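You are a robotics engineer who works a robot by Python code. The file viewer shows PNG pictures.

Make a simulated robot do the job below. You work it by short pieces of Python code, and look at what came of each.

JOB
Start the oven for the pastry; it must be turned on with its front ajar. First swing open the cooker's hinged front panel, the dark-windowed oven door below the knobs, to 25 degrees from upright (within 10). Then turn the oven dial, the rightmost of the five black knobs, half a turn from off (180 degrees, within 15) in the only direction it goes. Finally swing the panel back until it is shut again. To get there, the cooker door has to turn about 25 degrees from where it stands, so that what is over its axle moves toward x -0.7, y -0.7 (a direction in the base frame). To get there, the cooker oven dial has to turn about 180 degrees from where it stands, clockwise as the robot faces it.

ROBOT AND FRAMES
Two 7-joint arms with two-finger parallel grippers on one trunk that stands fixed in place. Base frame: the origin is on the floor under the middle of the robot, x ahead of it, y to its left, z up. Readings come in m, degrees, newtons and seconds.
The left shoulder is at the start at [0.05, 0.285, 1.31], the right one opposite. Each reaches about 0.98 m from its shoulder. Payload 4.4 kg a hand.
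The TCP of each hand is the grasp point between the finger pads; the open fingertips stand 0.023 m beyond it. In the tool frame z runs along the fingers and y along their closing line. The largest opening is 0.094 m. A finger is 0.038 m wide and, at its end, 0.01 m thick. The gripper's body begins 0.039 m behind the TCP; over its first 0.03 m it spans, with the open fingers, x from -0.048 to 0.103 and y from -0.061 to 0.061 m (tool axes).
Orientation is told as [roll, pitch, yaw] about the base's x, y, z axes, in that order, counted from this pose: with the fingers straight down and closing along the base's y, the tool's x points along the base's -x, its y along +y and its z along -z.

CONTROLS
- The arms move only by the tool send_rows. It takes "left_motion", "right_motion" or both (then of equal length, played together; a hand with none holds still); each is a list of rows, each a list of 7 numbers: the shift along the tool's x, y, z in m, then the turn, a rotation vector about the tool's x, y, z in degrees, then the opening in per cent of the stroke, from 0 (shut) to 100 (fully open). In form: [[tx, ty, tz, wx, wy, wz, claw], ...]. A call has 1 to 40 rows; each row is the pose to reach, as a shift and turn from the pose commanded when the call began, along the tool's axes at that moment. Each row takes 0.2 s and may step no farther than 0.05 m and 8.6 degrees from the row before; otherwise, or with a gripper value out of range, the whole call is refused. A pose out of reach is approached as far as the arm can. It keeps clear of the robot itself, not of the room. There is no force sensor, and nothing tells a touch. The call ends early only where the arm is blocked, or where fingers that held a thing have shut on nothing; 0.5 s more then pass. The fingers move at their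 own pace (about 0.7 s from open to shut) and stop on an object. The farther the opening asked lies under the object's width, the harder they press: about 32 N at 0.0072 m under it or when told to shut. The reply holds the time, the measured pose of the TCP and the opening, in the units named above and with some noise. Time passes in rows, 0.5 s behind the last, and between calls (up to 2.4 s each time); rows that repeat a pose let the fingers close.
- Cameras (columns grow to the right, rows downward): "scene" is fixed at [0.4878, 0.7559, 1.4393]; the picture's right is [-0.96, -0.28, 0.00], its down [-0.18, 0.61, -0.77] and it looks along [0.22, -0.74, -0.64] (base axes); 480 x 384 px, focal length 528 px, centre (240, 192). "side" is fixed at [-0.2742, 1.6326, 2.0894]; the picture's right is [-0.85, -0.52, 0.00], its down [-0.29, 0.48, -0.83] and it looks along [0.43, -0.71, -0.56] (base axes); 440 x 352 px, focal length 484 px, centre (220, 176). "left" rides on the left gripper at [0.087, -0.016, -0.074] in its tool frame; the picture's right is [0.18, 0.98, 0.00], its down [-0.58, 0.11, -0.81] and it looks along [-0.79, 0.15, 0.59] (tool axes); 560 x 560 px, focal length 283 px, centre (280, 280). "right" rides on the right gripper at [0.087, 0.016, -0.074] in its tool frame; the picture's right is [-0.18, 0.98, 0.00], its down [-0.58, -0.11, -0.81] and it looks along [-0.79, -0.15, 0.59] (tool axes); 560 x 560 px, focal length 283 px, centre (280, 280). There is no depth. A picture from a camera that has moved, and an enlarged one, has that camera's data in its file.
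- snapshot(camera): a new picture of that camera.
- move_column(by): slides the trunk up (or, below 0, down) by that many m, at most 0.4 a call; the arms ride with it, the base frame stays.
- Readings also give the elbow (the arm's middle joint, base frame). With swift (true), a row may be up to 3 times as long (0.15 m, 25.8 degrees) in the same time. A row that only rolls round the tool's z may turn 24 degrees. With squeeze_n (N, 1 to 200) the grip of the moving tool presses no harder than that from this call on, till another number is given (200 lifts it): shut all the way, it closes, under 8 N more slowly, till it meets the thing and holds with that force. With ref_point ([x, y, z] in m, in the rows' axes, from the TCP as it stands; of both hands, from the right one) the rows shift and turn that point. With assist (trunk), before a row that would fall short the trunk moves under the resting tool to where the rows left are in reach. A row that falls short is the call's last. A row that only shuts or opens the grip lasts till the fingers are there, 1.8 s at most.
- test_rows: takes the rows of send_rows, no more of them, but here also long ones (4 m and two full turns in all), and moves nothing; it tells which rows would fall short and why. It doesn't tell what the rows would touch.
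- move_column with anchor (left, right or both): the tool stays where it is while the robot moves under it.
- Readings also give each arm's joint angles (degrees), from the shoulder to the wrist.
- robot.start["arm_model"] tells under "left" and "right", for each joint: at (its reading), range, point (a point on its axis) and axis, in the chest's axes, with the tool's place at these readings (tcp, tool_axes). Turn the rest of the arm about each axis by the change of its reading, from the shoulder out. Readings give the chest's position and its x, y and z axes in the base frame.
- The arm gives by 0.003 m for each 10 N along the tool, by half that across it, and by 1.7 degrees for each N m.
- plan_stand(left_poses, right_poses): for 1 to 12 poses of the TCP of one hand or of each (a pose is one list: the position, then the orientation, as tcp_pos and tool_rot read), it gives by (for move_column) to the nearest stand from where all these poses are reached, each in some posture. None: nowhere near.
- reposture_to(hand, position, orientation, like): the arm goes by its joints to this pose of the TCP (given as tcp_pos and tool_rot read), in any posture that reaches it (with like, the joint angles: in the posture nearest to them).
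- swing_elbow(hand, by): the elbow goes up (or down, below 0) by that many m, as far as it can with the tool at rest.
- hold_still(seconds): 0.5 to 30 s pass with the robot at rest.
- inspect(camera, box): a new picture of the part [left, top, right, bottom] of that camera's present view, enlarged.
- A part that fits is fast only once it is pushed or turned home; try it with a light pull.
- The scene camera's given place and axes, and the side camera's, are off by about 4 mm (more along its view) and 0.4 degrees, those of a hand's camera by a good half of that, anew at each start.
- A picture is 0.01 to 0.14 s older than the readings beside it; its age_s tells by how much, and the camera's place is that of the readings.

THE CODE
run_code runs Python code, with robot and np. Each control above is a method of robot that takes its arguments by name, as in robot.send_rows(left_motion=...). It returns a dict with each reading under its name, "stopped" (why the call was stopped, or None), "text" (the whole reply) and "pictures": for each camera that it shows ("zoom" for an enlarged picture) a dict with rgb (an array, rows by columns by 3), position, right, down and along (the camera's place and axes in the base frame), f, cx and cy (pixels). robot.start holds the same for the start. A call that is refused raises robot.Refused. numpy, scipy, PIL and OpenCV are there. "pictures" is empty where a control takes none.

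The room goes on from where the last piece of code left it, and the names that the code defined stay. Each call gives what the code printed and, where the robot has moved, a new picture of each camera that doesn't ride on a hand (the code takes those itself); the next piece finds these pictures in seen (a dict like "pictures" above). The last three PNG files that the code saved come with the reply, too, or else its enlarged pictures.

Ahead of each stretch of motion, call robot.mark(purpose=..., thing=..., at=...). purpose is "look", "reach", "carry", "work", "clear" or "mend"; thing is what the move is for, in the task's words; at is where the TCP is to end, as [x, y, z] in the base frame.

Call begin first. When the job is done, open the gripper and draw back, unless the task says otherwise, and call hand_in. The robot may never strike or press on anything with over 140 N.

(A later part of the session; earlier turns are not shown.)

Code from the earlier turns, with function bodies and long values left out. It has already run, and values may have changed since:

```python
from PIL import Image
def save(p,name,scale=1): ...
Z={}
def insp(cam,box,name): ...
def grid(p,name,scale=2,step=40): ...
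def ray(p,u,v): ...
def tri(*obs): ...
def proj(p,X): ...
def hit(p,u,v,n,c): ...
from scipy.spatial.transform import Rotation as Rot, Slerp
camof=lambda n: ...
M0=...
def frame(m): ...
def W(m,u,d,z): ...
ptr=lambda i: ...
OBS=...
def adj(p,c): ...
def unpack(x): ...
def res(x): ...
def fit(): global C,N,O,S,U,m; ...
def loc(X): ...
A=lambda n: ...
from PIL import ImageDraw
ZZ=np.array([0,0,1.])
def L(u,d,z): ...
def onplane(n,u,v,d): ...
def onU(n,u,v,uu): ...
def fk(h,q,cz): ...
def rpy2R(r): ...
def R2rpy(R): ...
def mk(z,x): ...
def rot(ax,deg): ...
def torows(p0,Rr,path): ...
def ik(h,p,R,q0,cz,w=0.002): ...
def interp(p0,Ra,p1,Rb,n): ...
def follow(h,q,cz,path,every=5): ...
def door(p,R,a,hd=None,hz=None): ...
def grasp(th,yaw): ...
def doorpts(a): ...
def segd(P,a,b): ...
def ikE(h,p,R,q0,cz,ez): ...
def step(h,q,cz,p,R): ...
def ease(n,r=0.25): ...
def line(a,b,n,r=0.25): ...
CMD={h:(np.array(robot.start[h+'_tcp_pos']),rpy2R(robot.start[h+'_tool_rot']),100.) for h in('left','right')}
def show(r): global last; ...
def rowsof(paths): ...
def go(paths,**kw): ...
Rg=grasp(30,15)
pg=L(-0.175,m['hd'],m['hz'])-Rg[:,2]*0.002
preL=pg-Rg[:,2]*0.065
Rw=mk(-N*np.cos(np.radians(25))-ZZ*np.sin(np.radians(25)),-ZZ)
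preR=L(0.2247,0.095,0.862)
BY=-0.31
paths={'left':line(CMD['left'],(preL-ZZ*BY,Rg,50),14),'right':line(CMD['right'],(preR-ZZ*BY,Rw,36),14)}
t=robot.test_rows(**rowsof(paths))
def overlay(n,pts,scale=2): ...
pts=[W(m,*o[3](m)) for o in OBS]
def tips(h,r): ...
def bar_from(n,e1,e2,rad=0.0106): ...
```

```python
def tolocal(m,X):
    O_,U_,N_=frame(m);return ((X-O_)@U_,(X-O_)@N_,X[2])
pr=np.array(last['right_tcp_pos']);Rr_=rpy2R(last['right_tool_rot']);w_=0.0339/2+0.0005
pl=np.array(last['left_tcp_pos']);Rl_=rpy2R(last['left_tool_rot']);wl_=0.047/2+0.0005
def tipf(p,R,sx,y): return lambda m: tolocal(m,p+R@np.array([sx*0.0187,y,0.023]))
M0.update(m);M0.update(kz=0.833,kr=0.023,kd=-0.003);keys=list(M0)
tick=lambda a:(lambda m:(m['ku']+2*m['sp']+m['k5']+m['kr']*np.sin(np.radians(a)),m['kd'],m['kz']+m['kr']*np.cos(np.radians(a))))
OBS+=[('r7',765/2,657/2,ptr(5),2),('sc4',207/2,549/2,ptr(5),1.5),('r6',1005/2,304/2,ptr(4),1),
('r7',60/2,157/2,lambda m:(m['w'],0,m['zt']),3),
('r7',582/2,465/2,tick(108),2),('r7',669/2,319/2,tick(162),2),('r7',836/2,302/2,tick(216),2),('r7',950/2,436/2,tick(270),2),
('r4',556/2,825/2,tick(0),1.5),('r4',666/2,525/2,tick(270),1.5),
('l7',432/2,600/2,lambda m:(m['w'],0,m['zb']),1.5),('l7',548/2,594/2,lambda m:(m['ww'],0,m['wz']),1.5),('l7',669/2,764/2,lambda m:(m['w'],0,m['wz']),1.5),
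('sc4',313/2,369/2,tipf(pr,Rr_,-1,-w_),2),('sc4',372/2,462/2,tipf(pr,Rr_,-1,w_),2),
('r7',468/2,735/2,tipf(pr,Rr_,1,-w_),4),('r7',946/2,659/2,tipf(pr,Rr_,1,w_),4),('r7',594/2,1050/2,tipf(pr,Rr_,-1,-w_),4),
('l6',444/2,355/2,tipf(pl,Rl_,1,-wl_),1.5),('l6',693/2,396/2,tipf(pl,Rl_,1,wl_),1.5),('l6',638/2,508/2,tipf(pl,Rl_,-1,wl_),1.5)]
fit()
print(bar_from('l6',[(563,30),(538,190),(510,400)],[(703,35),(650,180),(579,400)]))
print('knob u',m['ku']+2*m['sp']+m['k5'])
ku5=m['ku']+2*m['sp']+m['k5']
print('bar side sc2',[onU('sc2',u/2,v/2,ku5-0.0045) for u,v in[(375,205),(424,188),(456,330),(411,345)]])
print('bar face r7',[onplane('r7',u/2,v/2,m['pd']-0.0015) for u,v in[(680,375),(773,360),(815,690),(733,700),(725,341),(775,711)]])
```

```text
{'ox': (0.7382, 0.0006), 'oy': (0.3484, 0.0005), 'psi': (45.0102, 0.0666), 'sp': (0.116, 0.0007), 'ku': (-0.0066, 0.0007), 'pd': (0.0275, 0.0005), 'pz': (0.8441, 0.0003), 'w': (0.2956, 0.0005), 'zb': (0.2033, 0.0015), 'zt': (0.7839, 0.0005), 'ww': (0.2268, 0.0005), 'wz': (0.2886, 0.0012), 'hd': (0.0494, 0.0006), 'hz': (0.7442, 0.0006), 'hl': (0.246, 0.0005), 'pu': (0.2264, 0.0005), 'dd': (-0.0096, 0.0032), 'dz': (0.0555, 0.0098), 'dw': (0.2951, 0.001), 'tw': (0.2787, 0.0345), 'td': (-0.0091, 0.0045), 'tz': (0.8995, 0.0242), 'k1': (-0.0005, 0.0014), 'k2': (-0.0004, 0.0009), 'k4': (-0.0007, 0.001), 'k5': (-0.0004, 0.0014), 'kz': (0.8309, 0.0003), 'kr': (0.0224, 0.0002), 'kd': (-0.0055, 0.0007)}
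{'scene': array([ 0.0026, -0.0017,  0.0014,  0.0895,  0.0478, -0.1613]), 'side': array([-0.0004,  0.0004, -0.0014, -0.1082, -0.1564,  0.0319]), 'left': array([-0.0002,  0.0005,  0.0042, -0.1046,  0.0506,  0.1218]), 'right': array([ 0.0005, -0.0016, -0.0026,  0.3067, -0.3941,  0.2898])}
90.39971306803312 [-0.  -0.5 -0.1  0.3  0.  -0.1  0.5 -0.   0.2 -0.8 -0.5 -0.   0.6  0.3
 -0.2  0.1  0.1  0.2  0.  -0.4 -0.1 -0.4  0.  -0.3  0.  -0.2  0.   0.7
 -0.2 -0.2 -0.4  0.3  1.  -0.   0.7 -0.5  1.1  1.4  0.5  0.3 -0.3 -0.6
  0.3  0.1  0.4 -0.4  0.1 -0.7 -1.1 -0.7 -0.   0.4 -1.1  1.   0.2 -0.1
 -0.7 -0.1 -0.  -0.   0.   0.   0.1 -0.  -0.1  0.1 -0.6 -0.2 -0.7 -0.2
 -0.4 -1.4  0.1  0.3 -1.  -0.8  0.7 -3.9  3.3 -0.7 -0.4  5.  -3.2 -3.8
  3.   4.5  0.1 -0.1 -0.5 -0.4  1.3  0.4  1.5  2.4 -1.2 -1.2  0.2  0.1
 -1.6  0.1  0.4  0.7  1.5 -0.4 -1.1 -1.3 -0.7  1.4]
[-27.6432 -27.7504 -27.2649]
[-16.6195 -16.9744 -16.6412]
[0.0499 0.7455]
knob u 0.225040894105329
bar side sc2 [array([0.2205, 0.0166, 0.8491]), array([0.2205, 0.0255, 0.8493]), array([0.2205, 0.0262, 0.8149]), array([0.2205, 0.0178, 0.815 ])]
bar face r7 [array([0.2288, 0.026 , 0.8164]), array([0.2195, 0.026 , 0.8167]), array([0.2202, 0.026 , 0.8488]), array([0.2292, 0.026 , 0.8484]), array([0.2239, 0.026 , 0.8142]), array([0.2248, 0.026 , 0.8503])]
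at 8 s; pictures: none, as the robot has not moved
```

```python
M0.update(m);M0.update(ts=1.0);keys=list(M0)
tick=lambda a:(lambda m:(m['ku']+2*m['sp']+m['k5']+m['kr']*np.sin(np.radians(a*m['ts'])),m['kd'],m['kz']+m['kr']*np.cos(np.radians(a*m['ts']))))
for i,a in zip(range(37,43),(108,162,216,270,0,270)): OBS[i]=OBS[i][:3]+(tick(a),OBS[i][4])
fit()
ku5=m['ku']+2*m['sp']+m['k5'];print('knob u',ku5)
print('bar side sc2',[onU('sc2',u/2,v/2,ku5-0.0045) for u,v in[(375,205),(424,188),(456,330),(411,345)]])
print('bar face r7',[onplane('r7',u/2,v/2,m['pd']-0.0015) for u,v in[(725,341),(775,711)]])
print(bar_from('l6',[(563,30),(538,190),(510,400)],[(703,35),(650,180),(579,400)]))
CMD['left']=(pl*0.7+CMD['left'][0]*0.3,CMD['left'][1],50.);CMD['right']=(pr*0.7+CMD['right'][0]*0.3,CMD['right'][1],36.)
pg=L(-0.175,0.0496,0.745)-Rg[:,2]*0.001
app=line(CMD['left'],(pg,Rg,46),5)
arc=[door(pg,Rg,25*t)+(0,) for t in ease(16)]
print(robot.test_rows(**rowsof({'left':app+arc}))['text'])
cam=pr+Rr_@np.array([0.087,0.016,-0.074]);print(loc(cam),min(np.linalg.norm(doorpts(a)-cam,axis=1).min() for a in range(0,31)))
```

```text
{'ox': (0.738, 0.0006), 'oy': (0.3483, 0.0005), 'psi': (45.0141, 0.0665), 'sp': (0.1159, 0.0007), 'ku': (-0.0066, 0.0007), 'pd': (0.0274, 0.0005), 'pz': (0.8441, 0.0003), 'w': (0.2956, 0.0005), 'zb': (0.2034, 0.0015), 'zt': (0.7841, 0.0005), 'ww': (0.2268, 0.0005), 'wz': (0.2886, 0.0012), 'hd': (0.0494, 0.0006), 'hz': (0.7442, 0.0006), 'hl': (0.2459, 0.0005), 'pu': (0.2261, 0.0005), 'dd': (-0.0086, 0.0032), 'dz': (0.0586, 0.0098), 'dw': (0.295, 0.001), 'tw': (0.2761, 0.0343), 'td': (-0.0095, 0.0045), 'tz': (0.9011, 0.0241), 'k1': (-0.0007, 0.0014), 'k2': (-0.0005, 0.0009), 'k4': (-0.0006, 0.001), 'k5': (-0.0007, 0.0014), 'kz': (0.8316, 0.0004), 'kr': (0.0225, 0.0002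), 'kd': (-0.0063, 0.0007), 'ts': (0.9717, 0.0028)}
{'scene': array([ 0.0026, -0.0017,  0.002 ,  0.0838,  0.0547, -0.1847]), 'side': array([-0.0004,  0.0003, -0.0012, -0.1105, -0.1539,  0.0277]), 'left': array([-0.0003,  0.0006,  0.0041, -0.0938,  0.0526,  0.1122]), 'right': array([ 0.0003, -0.0017, -0.0026,  0.2534, -0.2747,  0.1219])}
40.15361009817032 [ 0.2 -0.2  0.1  0.4  0.1 -0.1  0.4 -0.2  0.2 -0.8 -0.4 -0.1  0.6  0.4
 -0.3  0.1  0.   0.1  0.  -0.4 -0.1 -0.5  0.  -0.3  0.  -0.2 -0.   0.7
 -0.3 -0.2 -0.5  0.2  0.6  0.   0.3 -0.2  1.2  1.3  0.6  0.4 -0.3 -0.6
  0.4 -0.2  0.5 -0.4  0.1 -0.7 -0.9 -0.7  0.   0.4 -1.1  1.   0.1 -0.2
 -0.4  0.1 -0.  -0.   0.1  0.   0.1 -0.1 -0.1  0.1  1.  -0.7 -0.6 -0.
 -0.2 -0.8  0.2 -0.   0.8  2.7 -0.6 -0.6  0.5 -1.8  0.2 -0.6 -1.2 -0.7
  0.5  1.7  0.   0.1 -0.6 -0.3  1.2  0.5  1.3  2.1 -1.4 -1.4  0.2 -0.1
 -1.6  0.1  0.2  0.6  1.6 -0.4 -1.1 -1.3 -0.7  1.4]
knob u 0.22440427919613065
bar side sc2 [array([0.2199, 0.0165, 0.8494]), array([0.2199, 0.0254, 0.8496]), array([0.2199, 0.026 , 0.8152]), array([0.2199, 0.0177, 0.8153])]
bar face r7 [array([0.224 , 0.0259, 0.8143]), array([0.2248, 0.0259, 0.8504])]
[-27.6521 -27.7586 -27.2715]
[-16.6289 -16.9836 -16.6495]
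[0.0498 0.7455]
every row is in reach
[0.2092 0.1992 0.8155] 0.06520402491459384
at 8 s; pictures: scene, side
```

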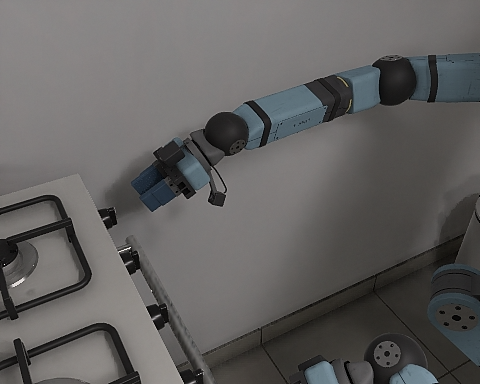

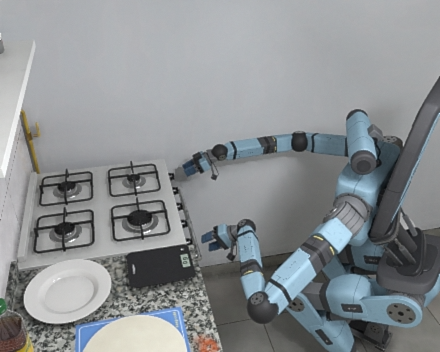

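```python
fl=lambda p:[float(x) for x in p]
robot.mark(purpose='reach',thing='oven door handle',at=fl(pg))
r=go({'left':app+[(pg,Rg,0)]});grip0=r
Z['l8']=robot.snapshot(camera='left')['pictures']['left'];save(Z['l8'],'l8.png',1.6)
```

```text
t 9.7 stopped None chest [0.0005, -0.0004, 0.9997]
left [-0.1762  0.0498  0.7466] err [-0.0009 -0.0006  0.0011] rot err [ 0.1 -0.1 -0. ] w 0.0219 [35.4, 64.6, -53.2, 119.6, 4.2, -76.6, 3.5] elbow [-0.619   0.1791  0.8481]
right [0.2251 0.0955 0.863 ] err [0.0002 0.0003 0.0002] rot err [ 0.  -0.1  0.1] w 0.0339 [78.8, 2.6, -79.0, 55.7, -118.4, 27.9, -165.3] elbow [0.2514 0.6427 0.9198]
at 10 s; pictures: scene, side, l8.png
```

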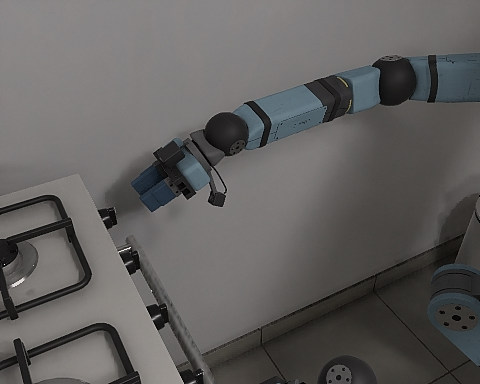

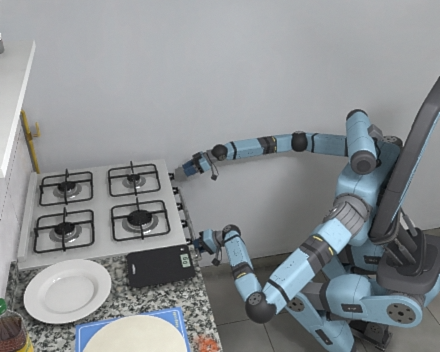

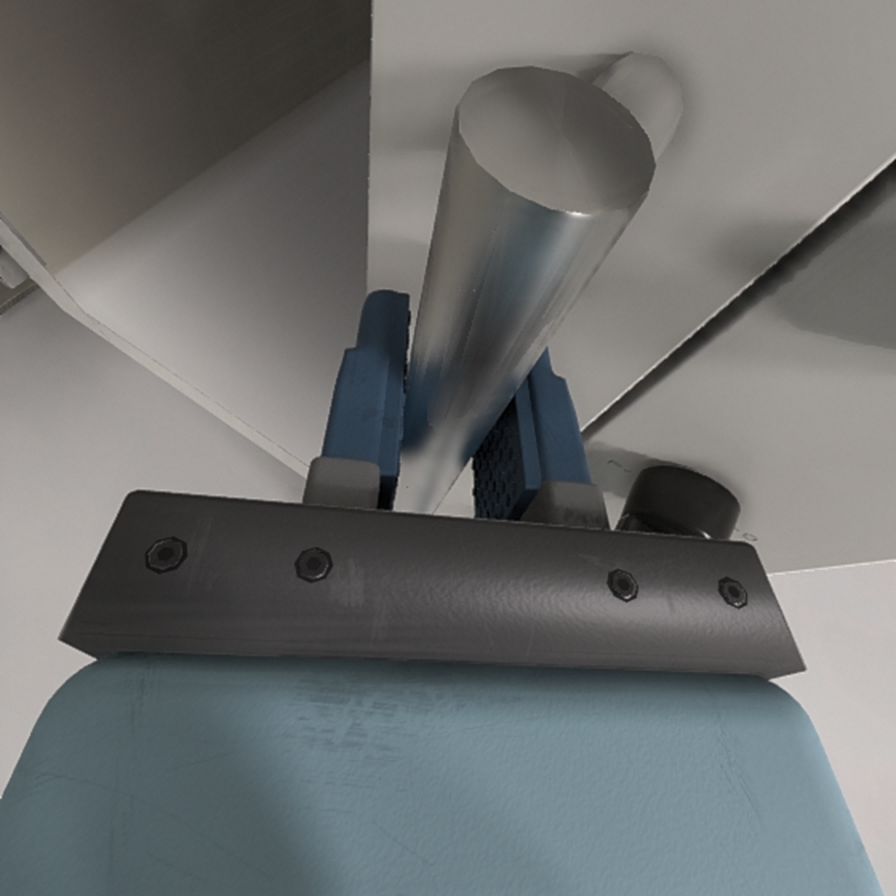

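```python
robot.mark(purpose='work',thing='oven door',at=fl(arc[-1][0]))
r=go({'left':arc});open0=r
Z['l9']=robot.snapshot(camera='left')['pictures']['left'];save(Z['l9'],'l9.png',1.6)
Z['sd5']=robot.inspect(camera='side',box=[150,130,310,258])['pictures']['zoom'];Z['sc5']=robot.snapshot(camera='scene')['pictures']['scene']
overlay('sd5',doorpts(25)[:120:3]);overlay('sc5',doorpts(25)[:120:3])
```

```text
t 13.4 stopped None chest [0.0004, -0.0003, 1.0002]
left [-0.1773  0.2724  0.6725] err [-0.0021 -0.0007  0.0014] rot err [-0.3  0.2  0.1] w 0.022 [18.1, 46.5, -69.7, 127.3, -53.0, -102.5, 4.1] elbow [-0.5777  0.2538  0.7112]
right [0.2248 0.095  0.8619] err [-0.0001 -0.0003 -0.0009] rot err [ 0.  -0.1  0.1] w 0.0339 [78.7, 2.5, -79.1, 55.7, -118.4, 27.8, -165.3] elbow [0.2514 0.6427 0.9198]
at 13 s; pictures: scene, side, l9.png, sd5.png, sc5.png
```

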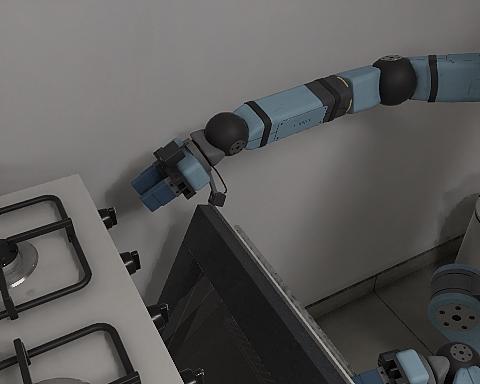

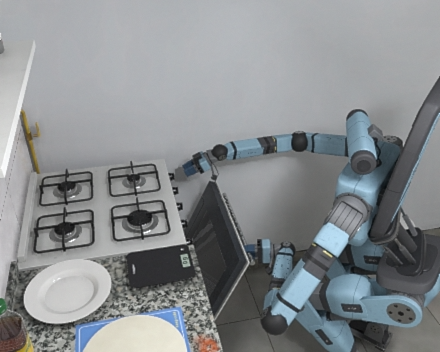

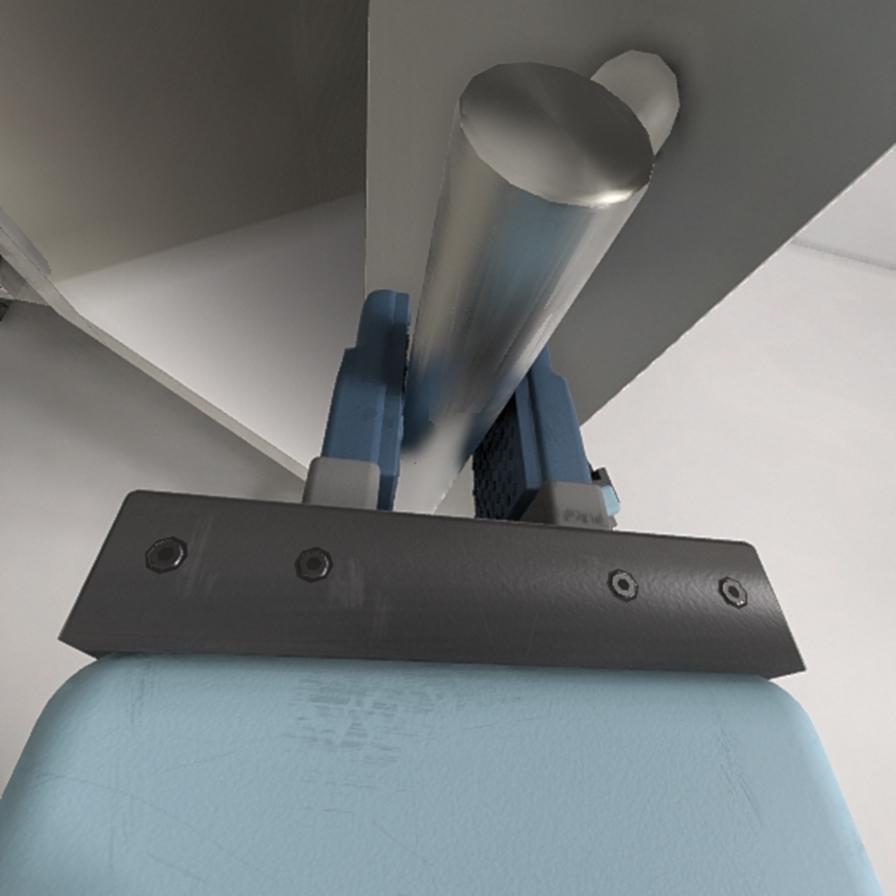

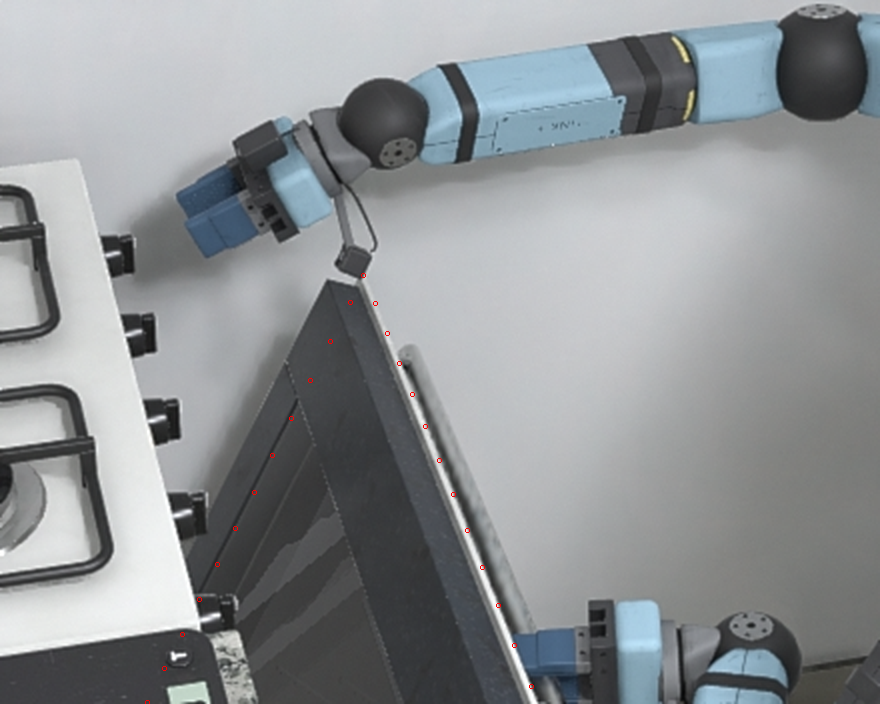

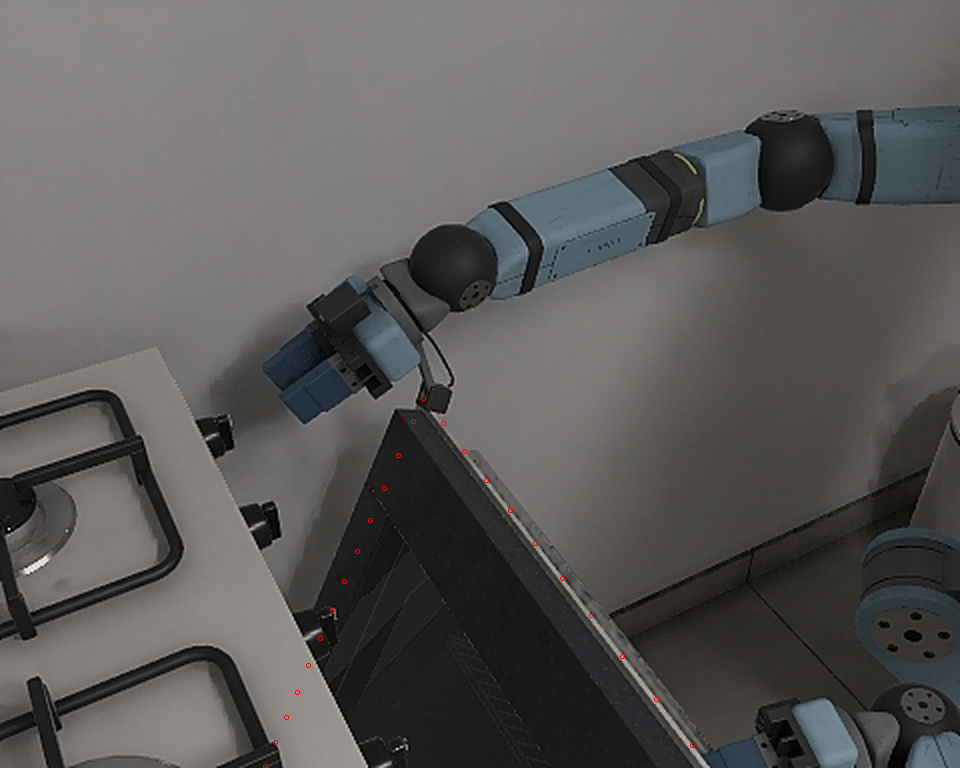

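```python
inner=loc(tri((A('sd5'),329/2,280/2),(A('sc5'),395/2,409/2))[0]);print('door inner corner',inner)
# knob body's front rim
for u,v in[(385,250),(400,295),(370,215)]:
    o,d=ray(A('sc2'),u/2,v/2);ts=np.linspace(0.7,1.1,4001);P=np.array([loc(o+d*t) for t in ts]);i=np.argmax(np.hypot(P[:,0]-0.2244,P[:,2]-0.8321)<0.0175);print(P[i])
Rk=mk(-N,-ZZ);pk=L(0.2244,0.0402,0.8321)
appR=line(CMD['right'],(pk,Rk,30),8)
turn=[(pk,rot(-N,180*t)@Rk,0) for t in ease(16)]
cz=1.0;q=np.array(last['right_joint angles'])
for p,R,g in appR:
    q,e=ik('right',p,R,q,cz);c=loc(p+R@np.array([0.087,0.016,-0.074]))
    print(np.round(q),round(e,2),'cam clr',round(np.hypot(*(c-inner)[1:]),3),'tip d',[round(loc(p+R@np.array([x,0,0.023]))[1],4) for x in(-.019,.019)])
print(robot.test_rows(**rowsof({'right':appR+turn}))['text'])
```

```text
door inner corner [0.2933 0.2079 0.7301]
[0.2127 0.0153 0.845 ]
[0.208  0.0154 0.8381]
[0.2187 0.0151 0.8486]
[  78.    2.  -79.   55. -119.   27. -166.] 0.0 cam clr 0.083 tip d [np.float64(0.0642), np.float64(0.0797)]
[  77.    1.  -78.   54. -120.   23. -165.] 0.0 cam clr 0.076 tip d [np.float64(0.0578), np.float64(0.0714)]
[  76.    0.  -78.   51. -123.   18. -165.] 0.0 cam clr 0.07 tip d [np.float64(0.0494), np.float64(0.0603)]
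[  75.   -1.  -77.   48. -124.   12. -166.] 0.0 cam clr 0.069 tip d [np.float64(0.0412), np.float64(0.0494)]
[  74.   -3.  -78.   44. -123.    6. -167.] 0.0 cam clr 0.073 tip d [np.float64(0.033), np.float64(0.0386)]
[  74.   -5.  -81.   40. -122.   -1. -166.] 0.0 cam clr 0.083 tip d [np.float64(0.0251), np.float64(0.0278)]
[  75.   -7.  -83.   36. -123.   -7. -163.] 0.0 cam clr 0.092 tip d [np.float64(0.0192), np.float64(0.0198)]
[  75.   -8.  -84.   34. -123.   -9. -162.] 0.0 cam clr 0.095 tip d [np.float64(0.0172), np.float64(0.0172)]
right hand would fall short: row 24 (row 24: joint 5, 7 at its end (1 is at the shoulder); short by 0.001 m and 102.0 degrees; another posture of the arm reaches the last pose; with assist the robot looks for a place from which the rows are in reach)
at 13 s; pictures: scene, side
```

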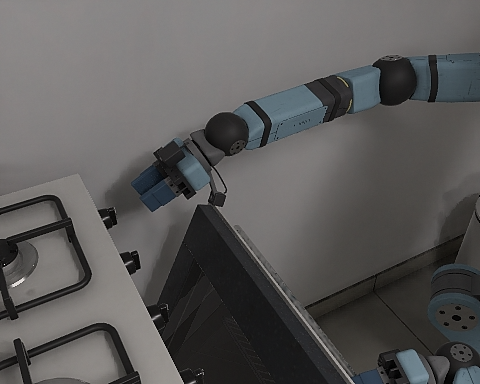

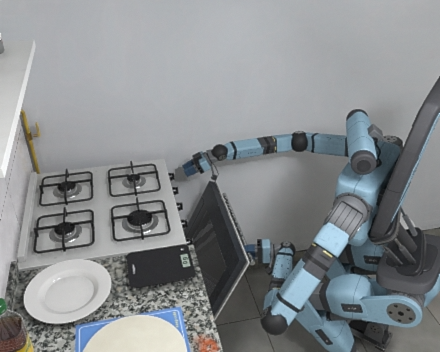

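```python
print(np.array(rowsof({'right':appR+turn})['right_motion'][-2:]))
t=robot.test_rows(**rowsof({'right':appR+[(pk,rot(-N,179*s)@Rk,0) for s in ease(16)]}));print(t['text'])
if 'every row' in t['text']:
    robot.mark(purpose='reach',thing='oven dial',at=fl(pk))
    r=go({'right':appR+[(pk,Rk,0)]});kn0=r
    insp('right',[180,130,380,330],'r8');insp('scene',[75,170,195,266],'sc6')
    for n in('r8','sc6'): save(Z[n],n+'.png',2)
```

```text
[[   0.0046    0.0005    0.0629  -38.5637   -0.7088  173.9558    0.    ]
 [   0.0046    0.0005    0.0629   38.9567    0.0785 -175.7224    0.    ]]
every row is in reach
t 16.0 stopped None chest [-0.0007, 0.001, 1.0]
left [-0.1773  0.2731  0.6721] err [-0.0021 -0.      0.001 ] rot err [-0.2  0.2  0.1] w 0.022 [18.0, 46.4, -69.8, 127.2, -52.9, -102.5, 4.2] elbow [-0.5759  0.2519  0.7138]
right [0.2242 0.0403 0.8326] err [-0.0002  0.0001  0.0005] rot err [ 0.1 -0.3  0.2] w 0.0088 [72.8, -8.6, -78.0, 33.7, -139.4, -7.5, -152.0] elbow [0.1838 0.5972 0.8804]
r8 (560, 560, 3) {'f': 793.4, 'cx': 280.0, 'cy': 420.0}
sc6 (384, 480, 3) {'f': 2110.1, 'cx': 660.0, 'cy': 88.0}
at 16 s; pictures: scene, side, r8.png, sc6.png
```

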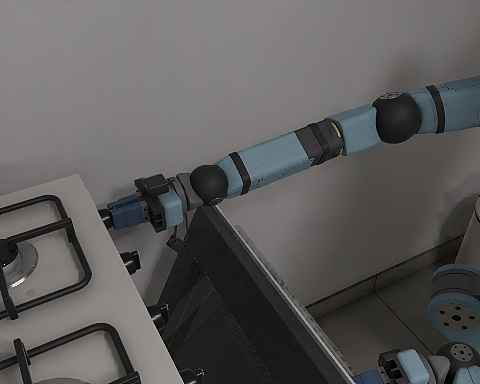

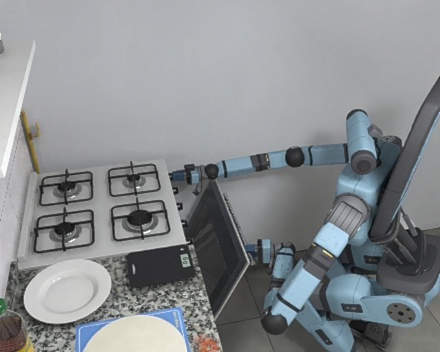

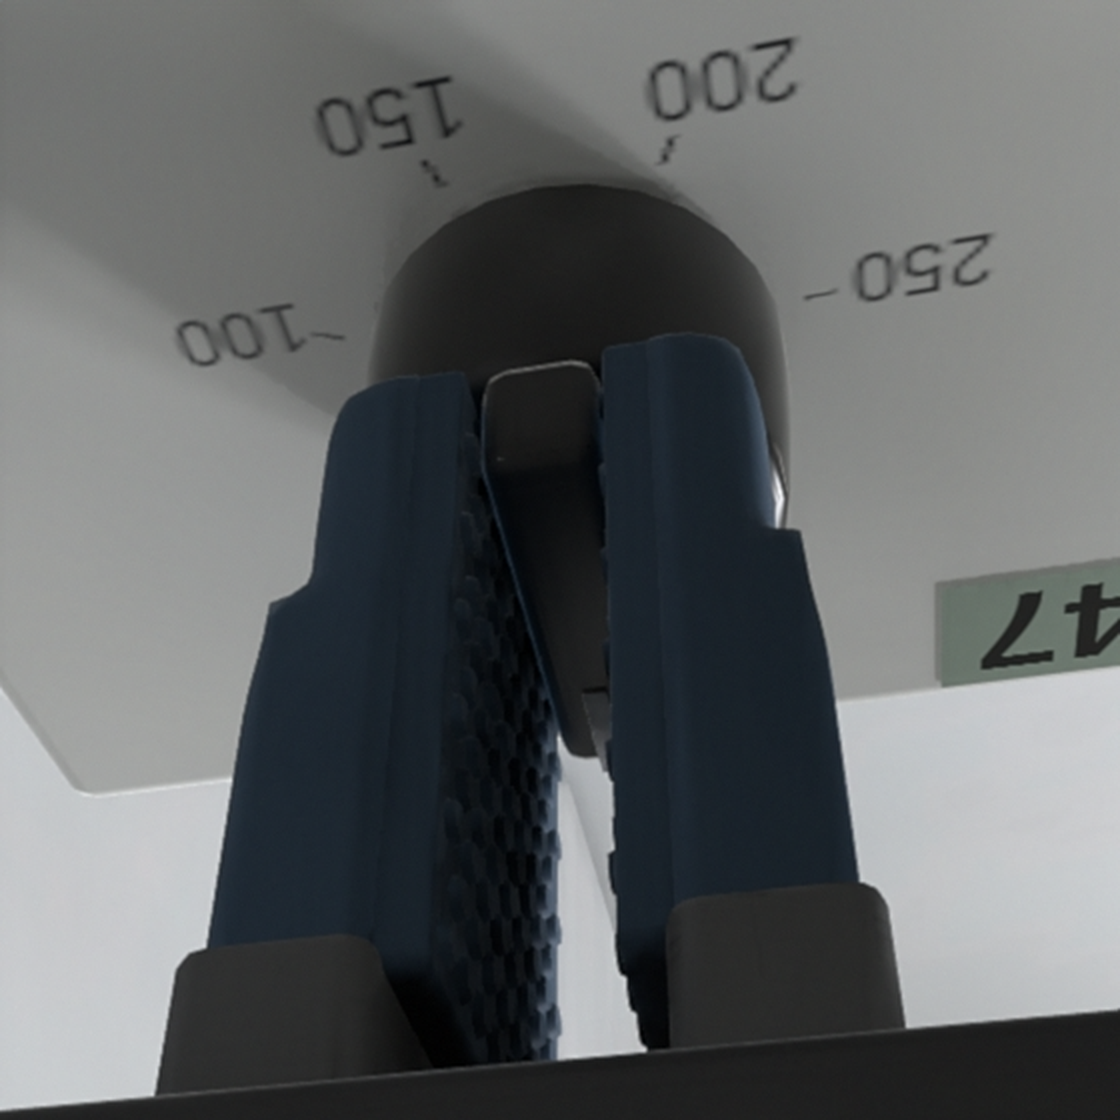

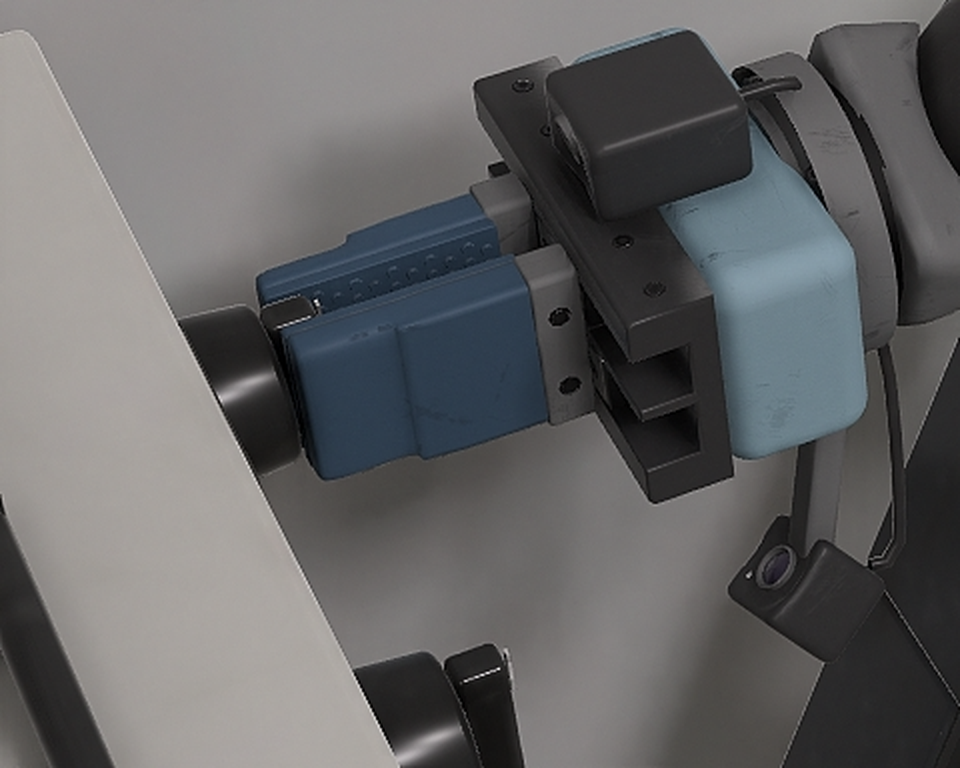

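```python
rows=[[0,0,0,0,0,float(179.8*t),0] for t in ease(15)]
t=robot.test_rows(right_motion=rows);print(t['text'])
if 'every row' in t['text']:
    robot.mark(purpose='work',thing='oven dial',at=fl(pk))
    r=go({'right':[(pk,rot(-N,x[5])@Rk,0) for x in rows]});kn1=r
    insp('right',[180,130,380,330],'r9');insp('scene',[75,170,195,266],'sc7')
    for n in('r9','sc7'): save(Z[n],n+'.png',2)
```

```text
every row is in reach
t 19.3 stopped None chest [-0.001, 0.001, 0.9999]
left [-0.1766  0.2727  0.671 ] err [-0.0014 -0.0004 -0.0001] rot err [-0.1  0.1  0. ] w 0.022 [18.0, 46.4, -69.7, 127.2, -52.8, -102.5, 4.2] elbow [-0.5759  0.2534  0.7138]
right [0.2237 0.0397 0.8337] err [-0.0007 -0.0005  0.0016] rot err [-0.1 -0.   0.2] w 0.0088 [79.9, -8.4, -100.5, 34.0, -96.3, -13.4, 8.0] elbow [0.1896 0.5908 0.9257]
r9 (560, 560, 3) {'f': 793.4, 'cx': 280.0, 'cy': 420.0}
sc7 (384, 480, 3) {'f': 2110.1, 'cx': 660.0, 'cy': 88.0}
at 19 s; pictures: scene, side, r9.png, sc7.png
```

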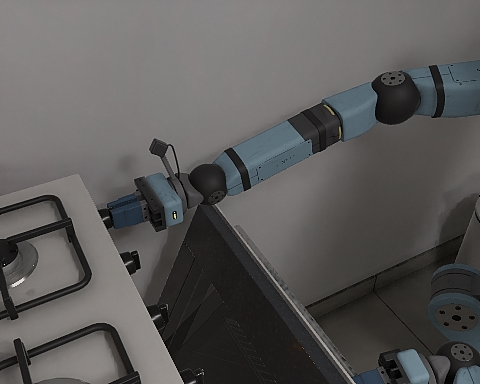

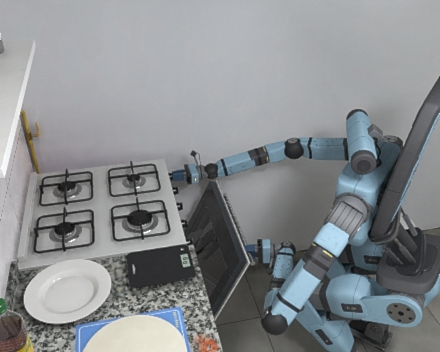

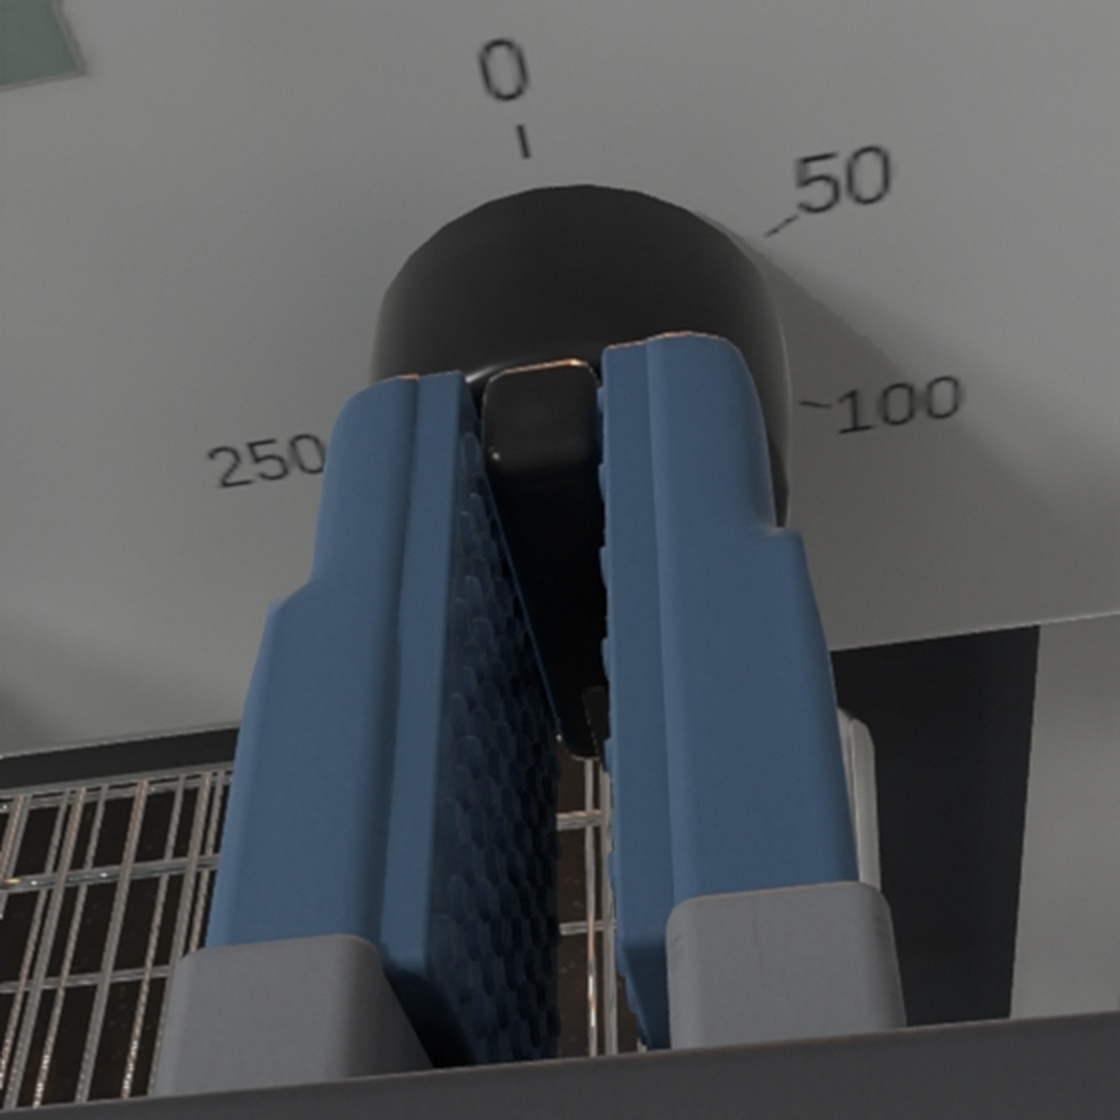

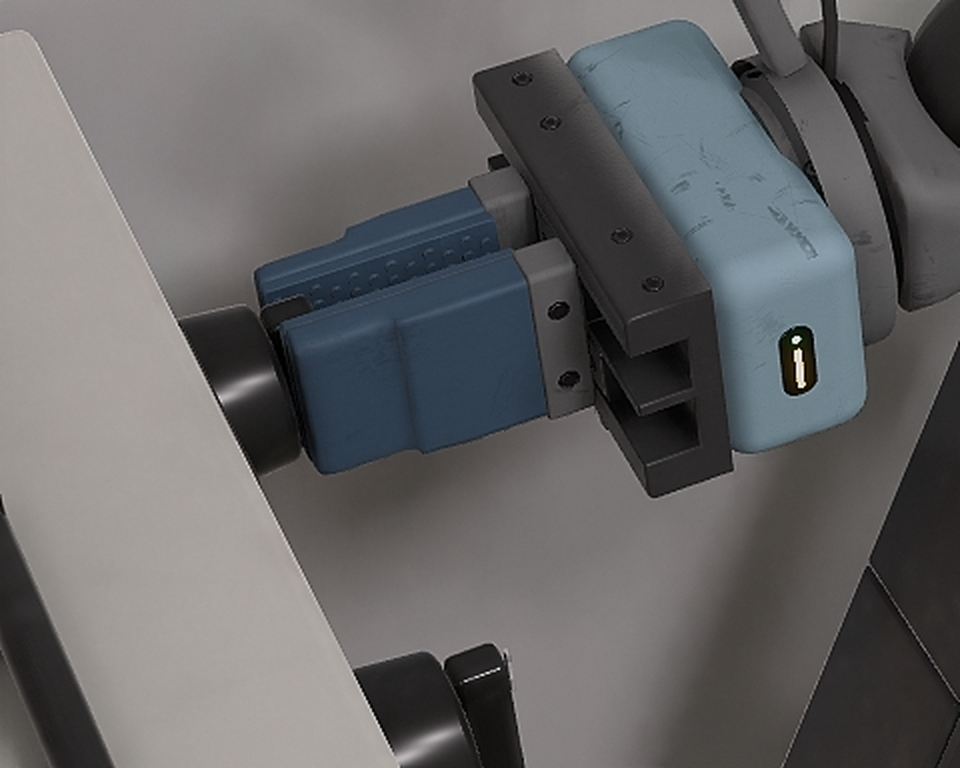

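```python
Rn=CMD['right'][1];outR=L(0.205,0.13,0.885)
path=[(pk,Rn,36)]+line((pk,Rn,36),(outR,Rn,100),6)
t=robot.test_rows(**rowsof({'right':path}));print(t['text'])
if 'every row' in t['text']:
    robot.mark(purpose='clear',thing='oven dial',at=fl(outR))
    r=go({'right':path})
    Z['r10']=robot.snapshot(camera='right')['pictures']['right'];insp('scene',[70,190,170,270],'sc8')
    for n in('r10','sc8'): save(Z[n],n+'.png',2)
```

```text
every row is in reach
t 21.5 stopped None chest [-0.0006, -0.0003, 0.9998]
left [-0.1766  0.2729  0.6709] err [-0.0013 -0.0002 -0.0002] rot err [ 0.2  0.1 -0.1] w 0.022 [18.0, 46.5, -69.7, 127.5, -52.6, -102.5, 4.0] elbow [-0.5775  0.2544  0.712 ]
right [0.2043 0.1295 0.8851] err [-0.0007 -0.0005  0.0001] rot err [-0.1 -0.2 -0.1] w 0.0939 [88.3, 8.9, -104.3, 69.6, -37.3, -20.8, -47.4] elbow [0.2883 0.6703 0.9776]
sc8 (384, 480, 3) {'f': 2532.1, 'cx': 816.0, 'cy': 9.6}
at 21 s; pictures: scene, side, r10.png, sc8.png
```

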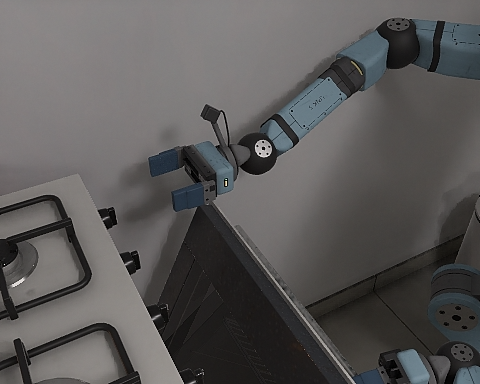

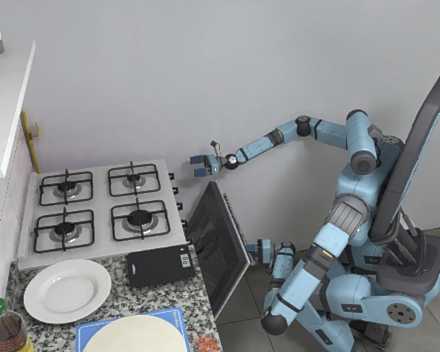

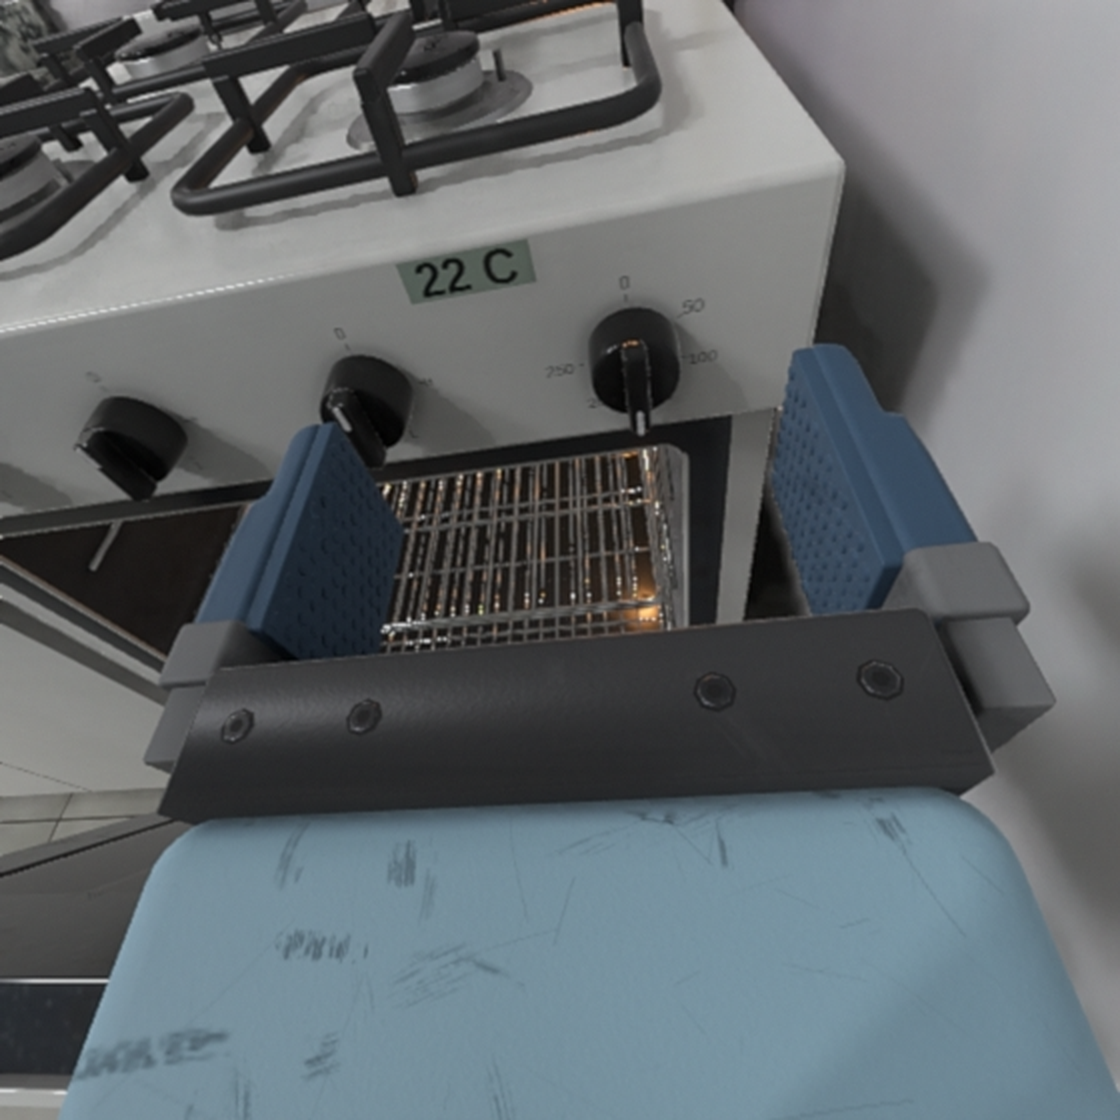

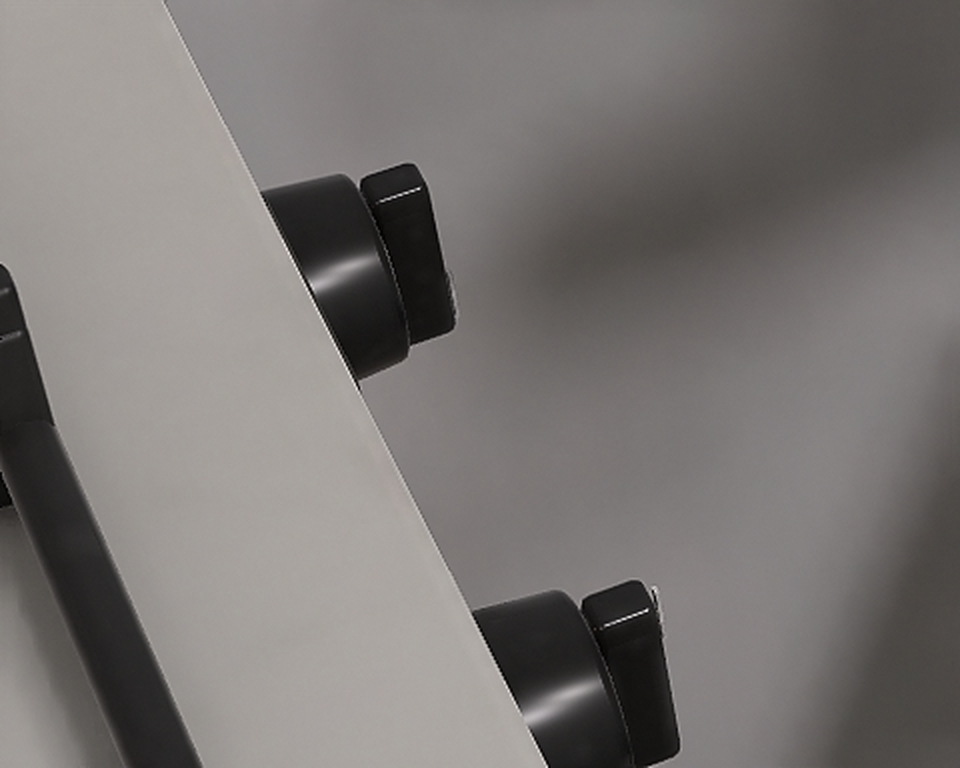

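```python
back=[door(pg,Rg,25-25.25*t)+(0,) for t in ease(16,0.3)]
t=robot.test_rows(**rowsof({'left':back}));print(t['text'])
if 'every row' in t['text']:
    robot.mark(purpose='work',thing='oven door',at=fl(back[-1][0]))
    r=go({'left':back})
    Z['l11']=robot.snapshot(camera='left')['pictures']['left'];save(Z['l11'],'l11.png',1.6)
    insp('scene',[70,190,170,270],'sc9');save(Z['sc9'],'sc9.png',2)
```

```text
every row is in reach
t 24.9 stopped None chest [-0.0011, 0.0008, 0.9997]
left [-0.1766  0.0507  0.745 ] err [-0.0014  0.0027 -0.0007] rot err [ 0.1 -0.2 -0. ] w 0.022 [30.2, 62.6, -46.5, 119.5, 3.6, -76.7, 0.2] elbow [-0.6166  0.1898  0.8298]
right [0.204  0.1296 0.8854] err [-0.001  -0.0004  0.0004] rot err [-0.  -0.1 -0.1] w 0.0939 [88.2, 8.8, -104.2, 69.5, -37.5, -20.8, -47.3] elbow [0.2883 0.6722 0.9822]
sc9 (384, 480, 3) {'f': 2532.1, 'cx': 816.0, 'cy': 9.6}
at 25 s; pictures: scene, side, l11.png, sc9.png
```

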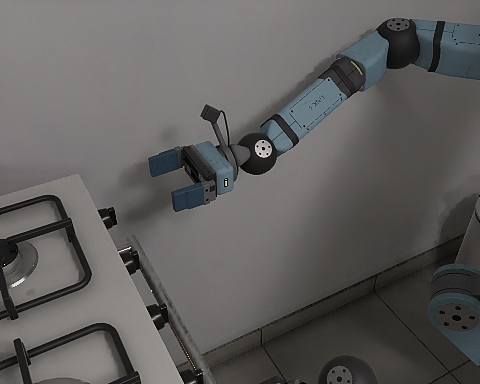

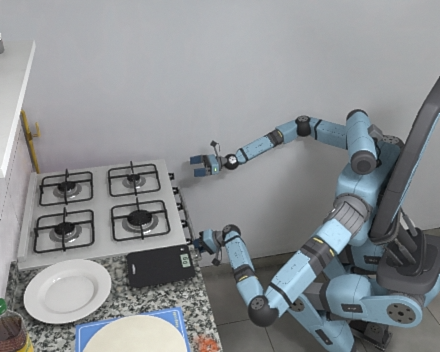

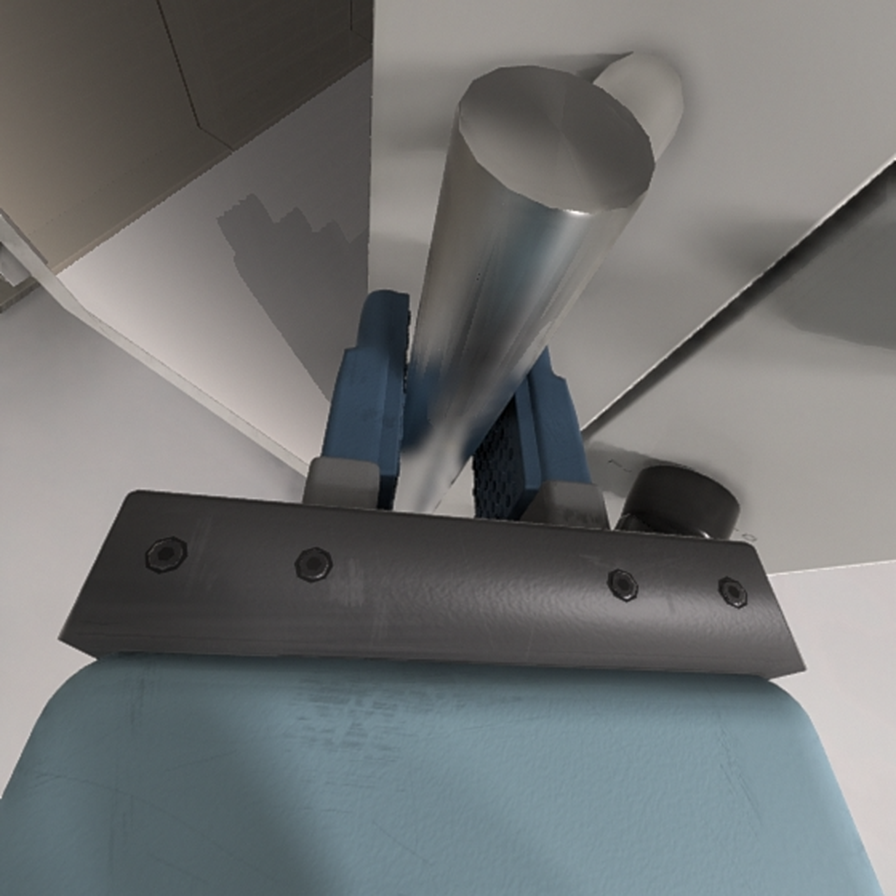

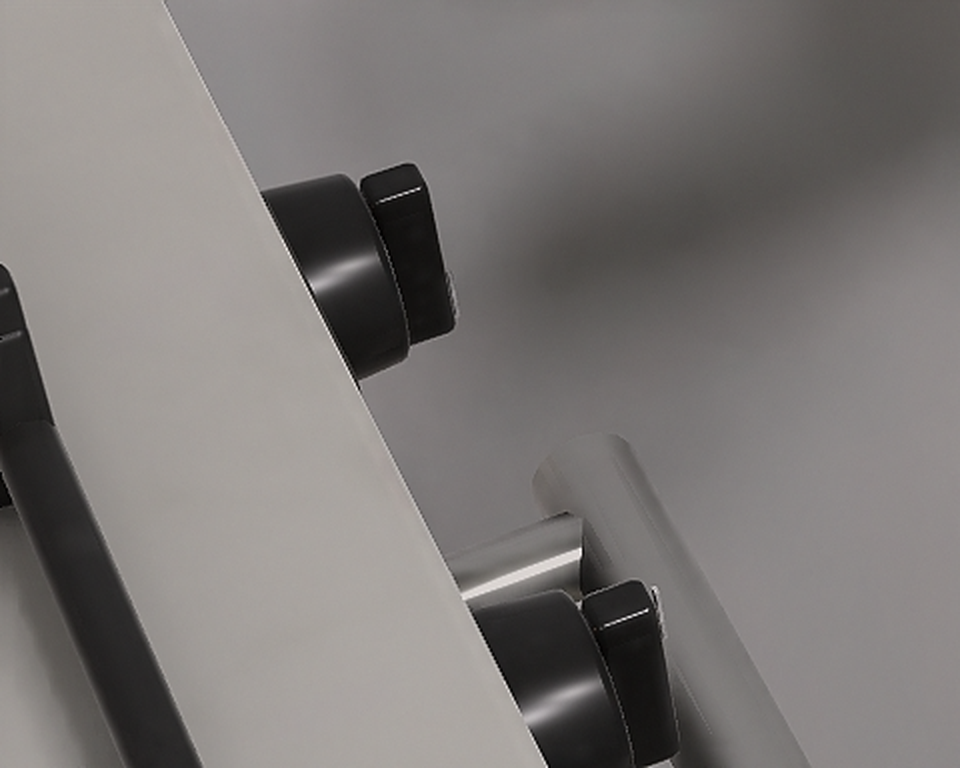

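```python
pc,Rc,_=CMD['left'];outL=pg-Rg[:,2]*0.115
path=[(pc,Rc,42)]+[(p,R,float(np.clip(42+58*(np.linalg.norm(p-pc)-0.03)/0.07,42,100))) for p,R,g in line((pc,Rc,42),(outL,Rg,42),7)]
t=robot.test_rows(**rowsof({'left':path}));print(t['text'])
if 'every row' in t['text']:
    robot.mark(purpose='clear',thing='oven door handle',at=fl(outL))
    r=go({'left':path})
    for c,n in(('left','l12'),('right','r12')):
        Z[n]=robot.snapshot(camera=c)['pictures'][c];save(Z[n],n+'.png',1.6)
    insp('scene',[70,190,170,270],'sc10');save(Z['sc10'],'sc10.png',2)
```

```text
every row is in reach
t 27.0 stopped None chest [-0.0006, 0.0009, 0.9992]
left [-0.2052  0.1473  0.8   ] err [-0.0002  0.0006 -0.001 ] rot err [ 0.2 -0.4 -0.1] w 0.0934 [29.5, 66.2, -46.0, 137.1, 4.9, -91.1, 2.8] elbow [-0.6371  0.1918  0.8473]
right [0.2044 0.1293 0.8848] err [-0.0006 -0.0007 -0.0002] rot err [-0.  -0.2 -0.1] w 0.0939 [88.3, 8.9, -104.2, 69.6, -37.5, -20.8, -47.3] elbow [0.2907 0.6716 0.9808]
sc10 (384, 480, 3) {'f': 2532.1, 'cx': 816.0, 'cy': 9.6}
at 27 s; pictures: scene, side, l12.png, r12.png, sc10.png
```

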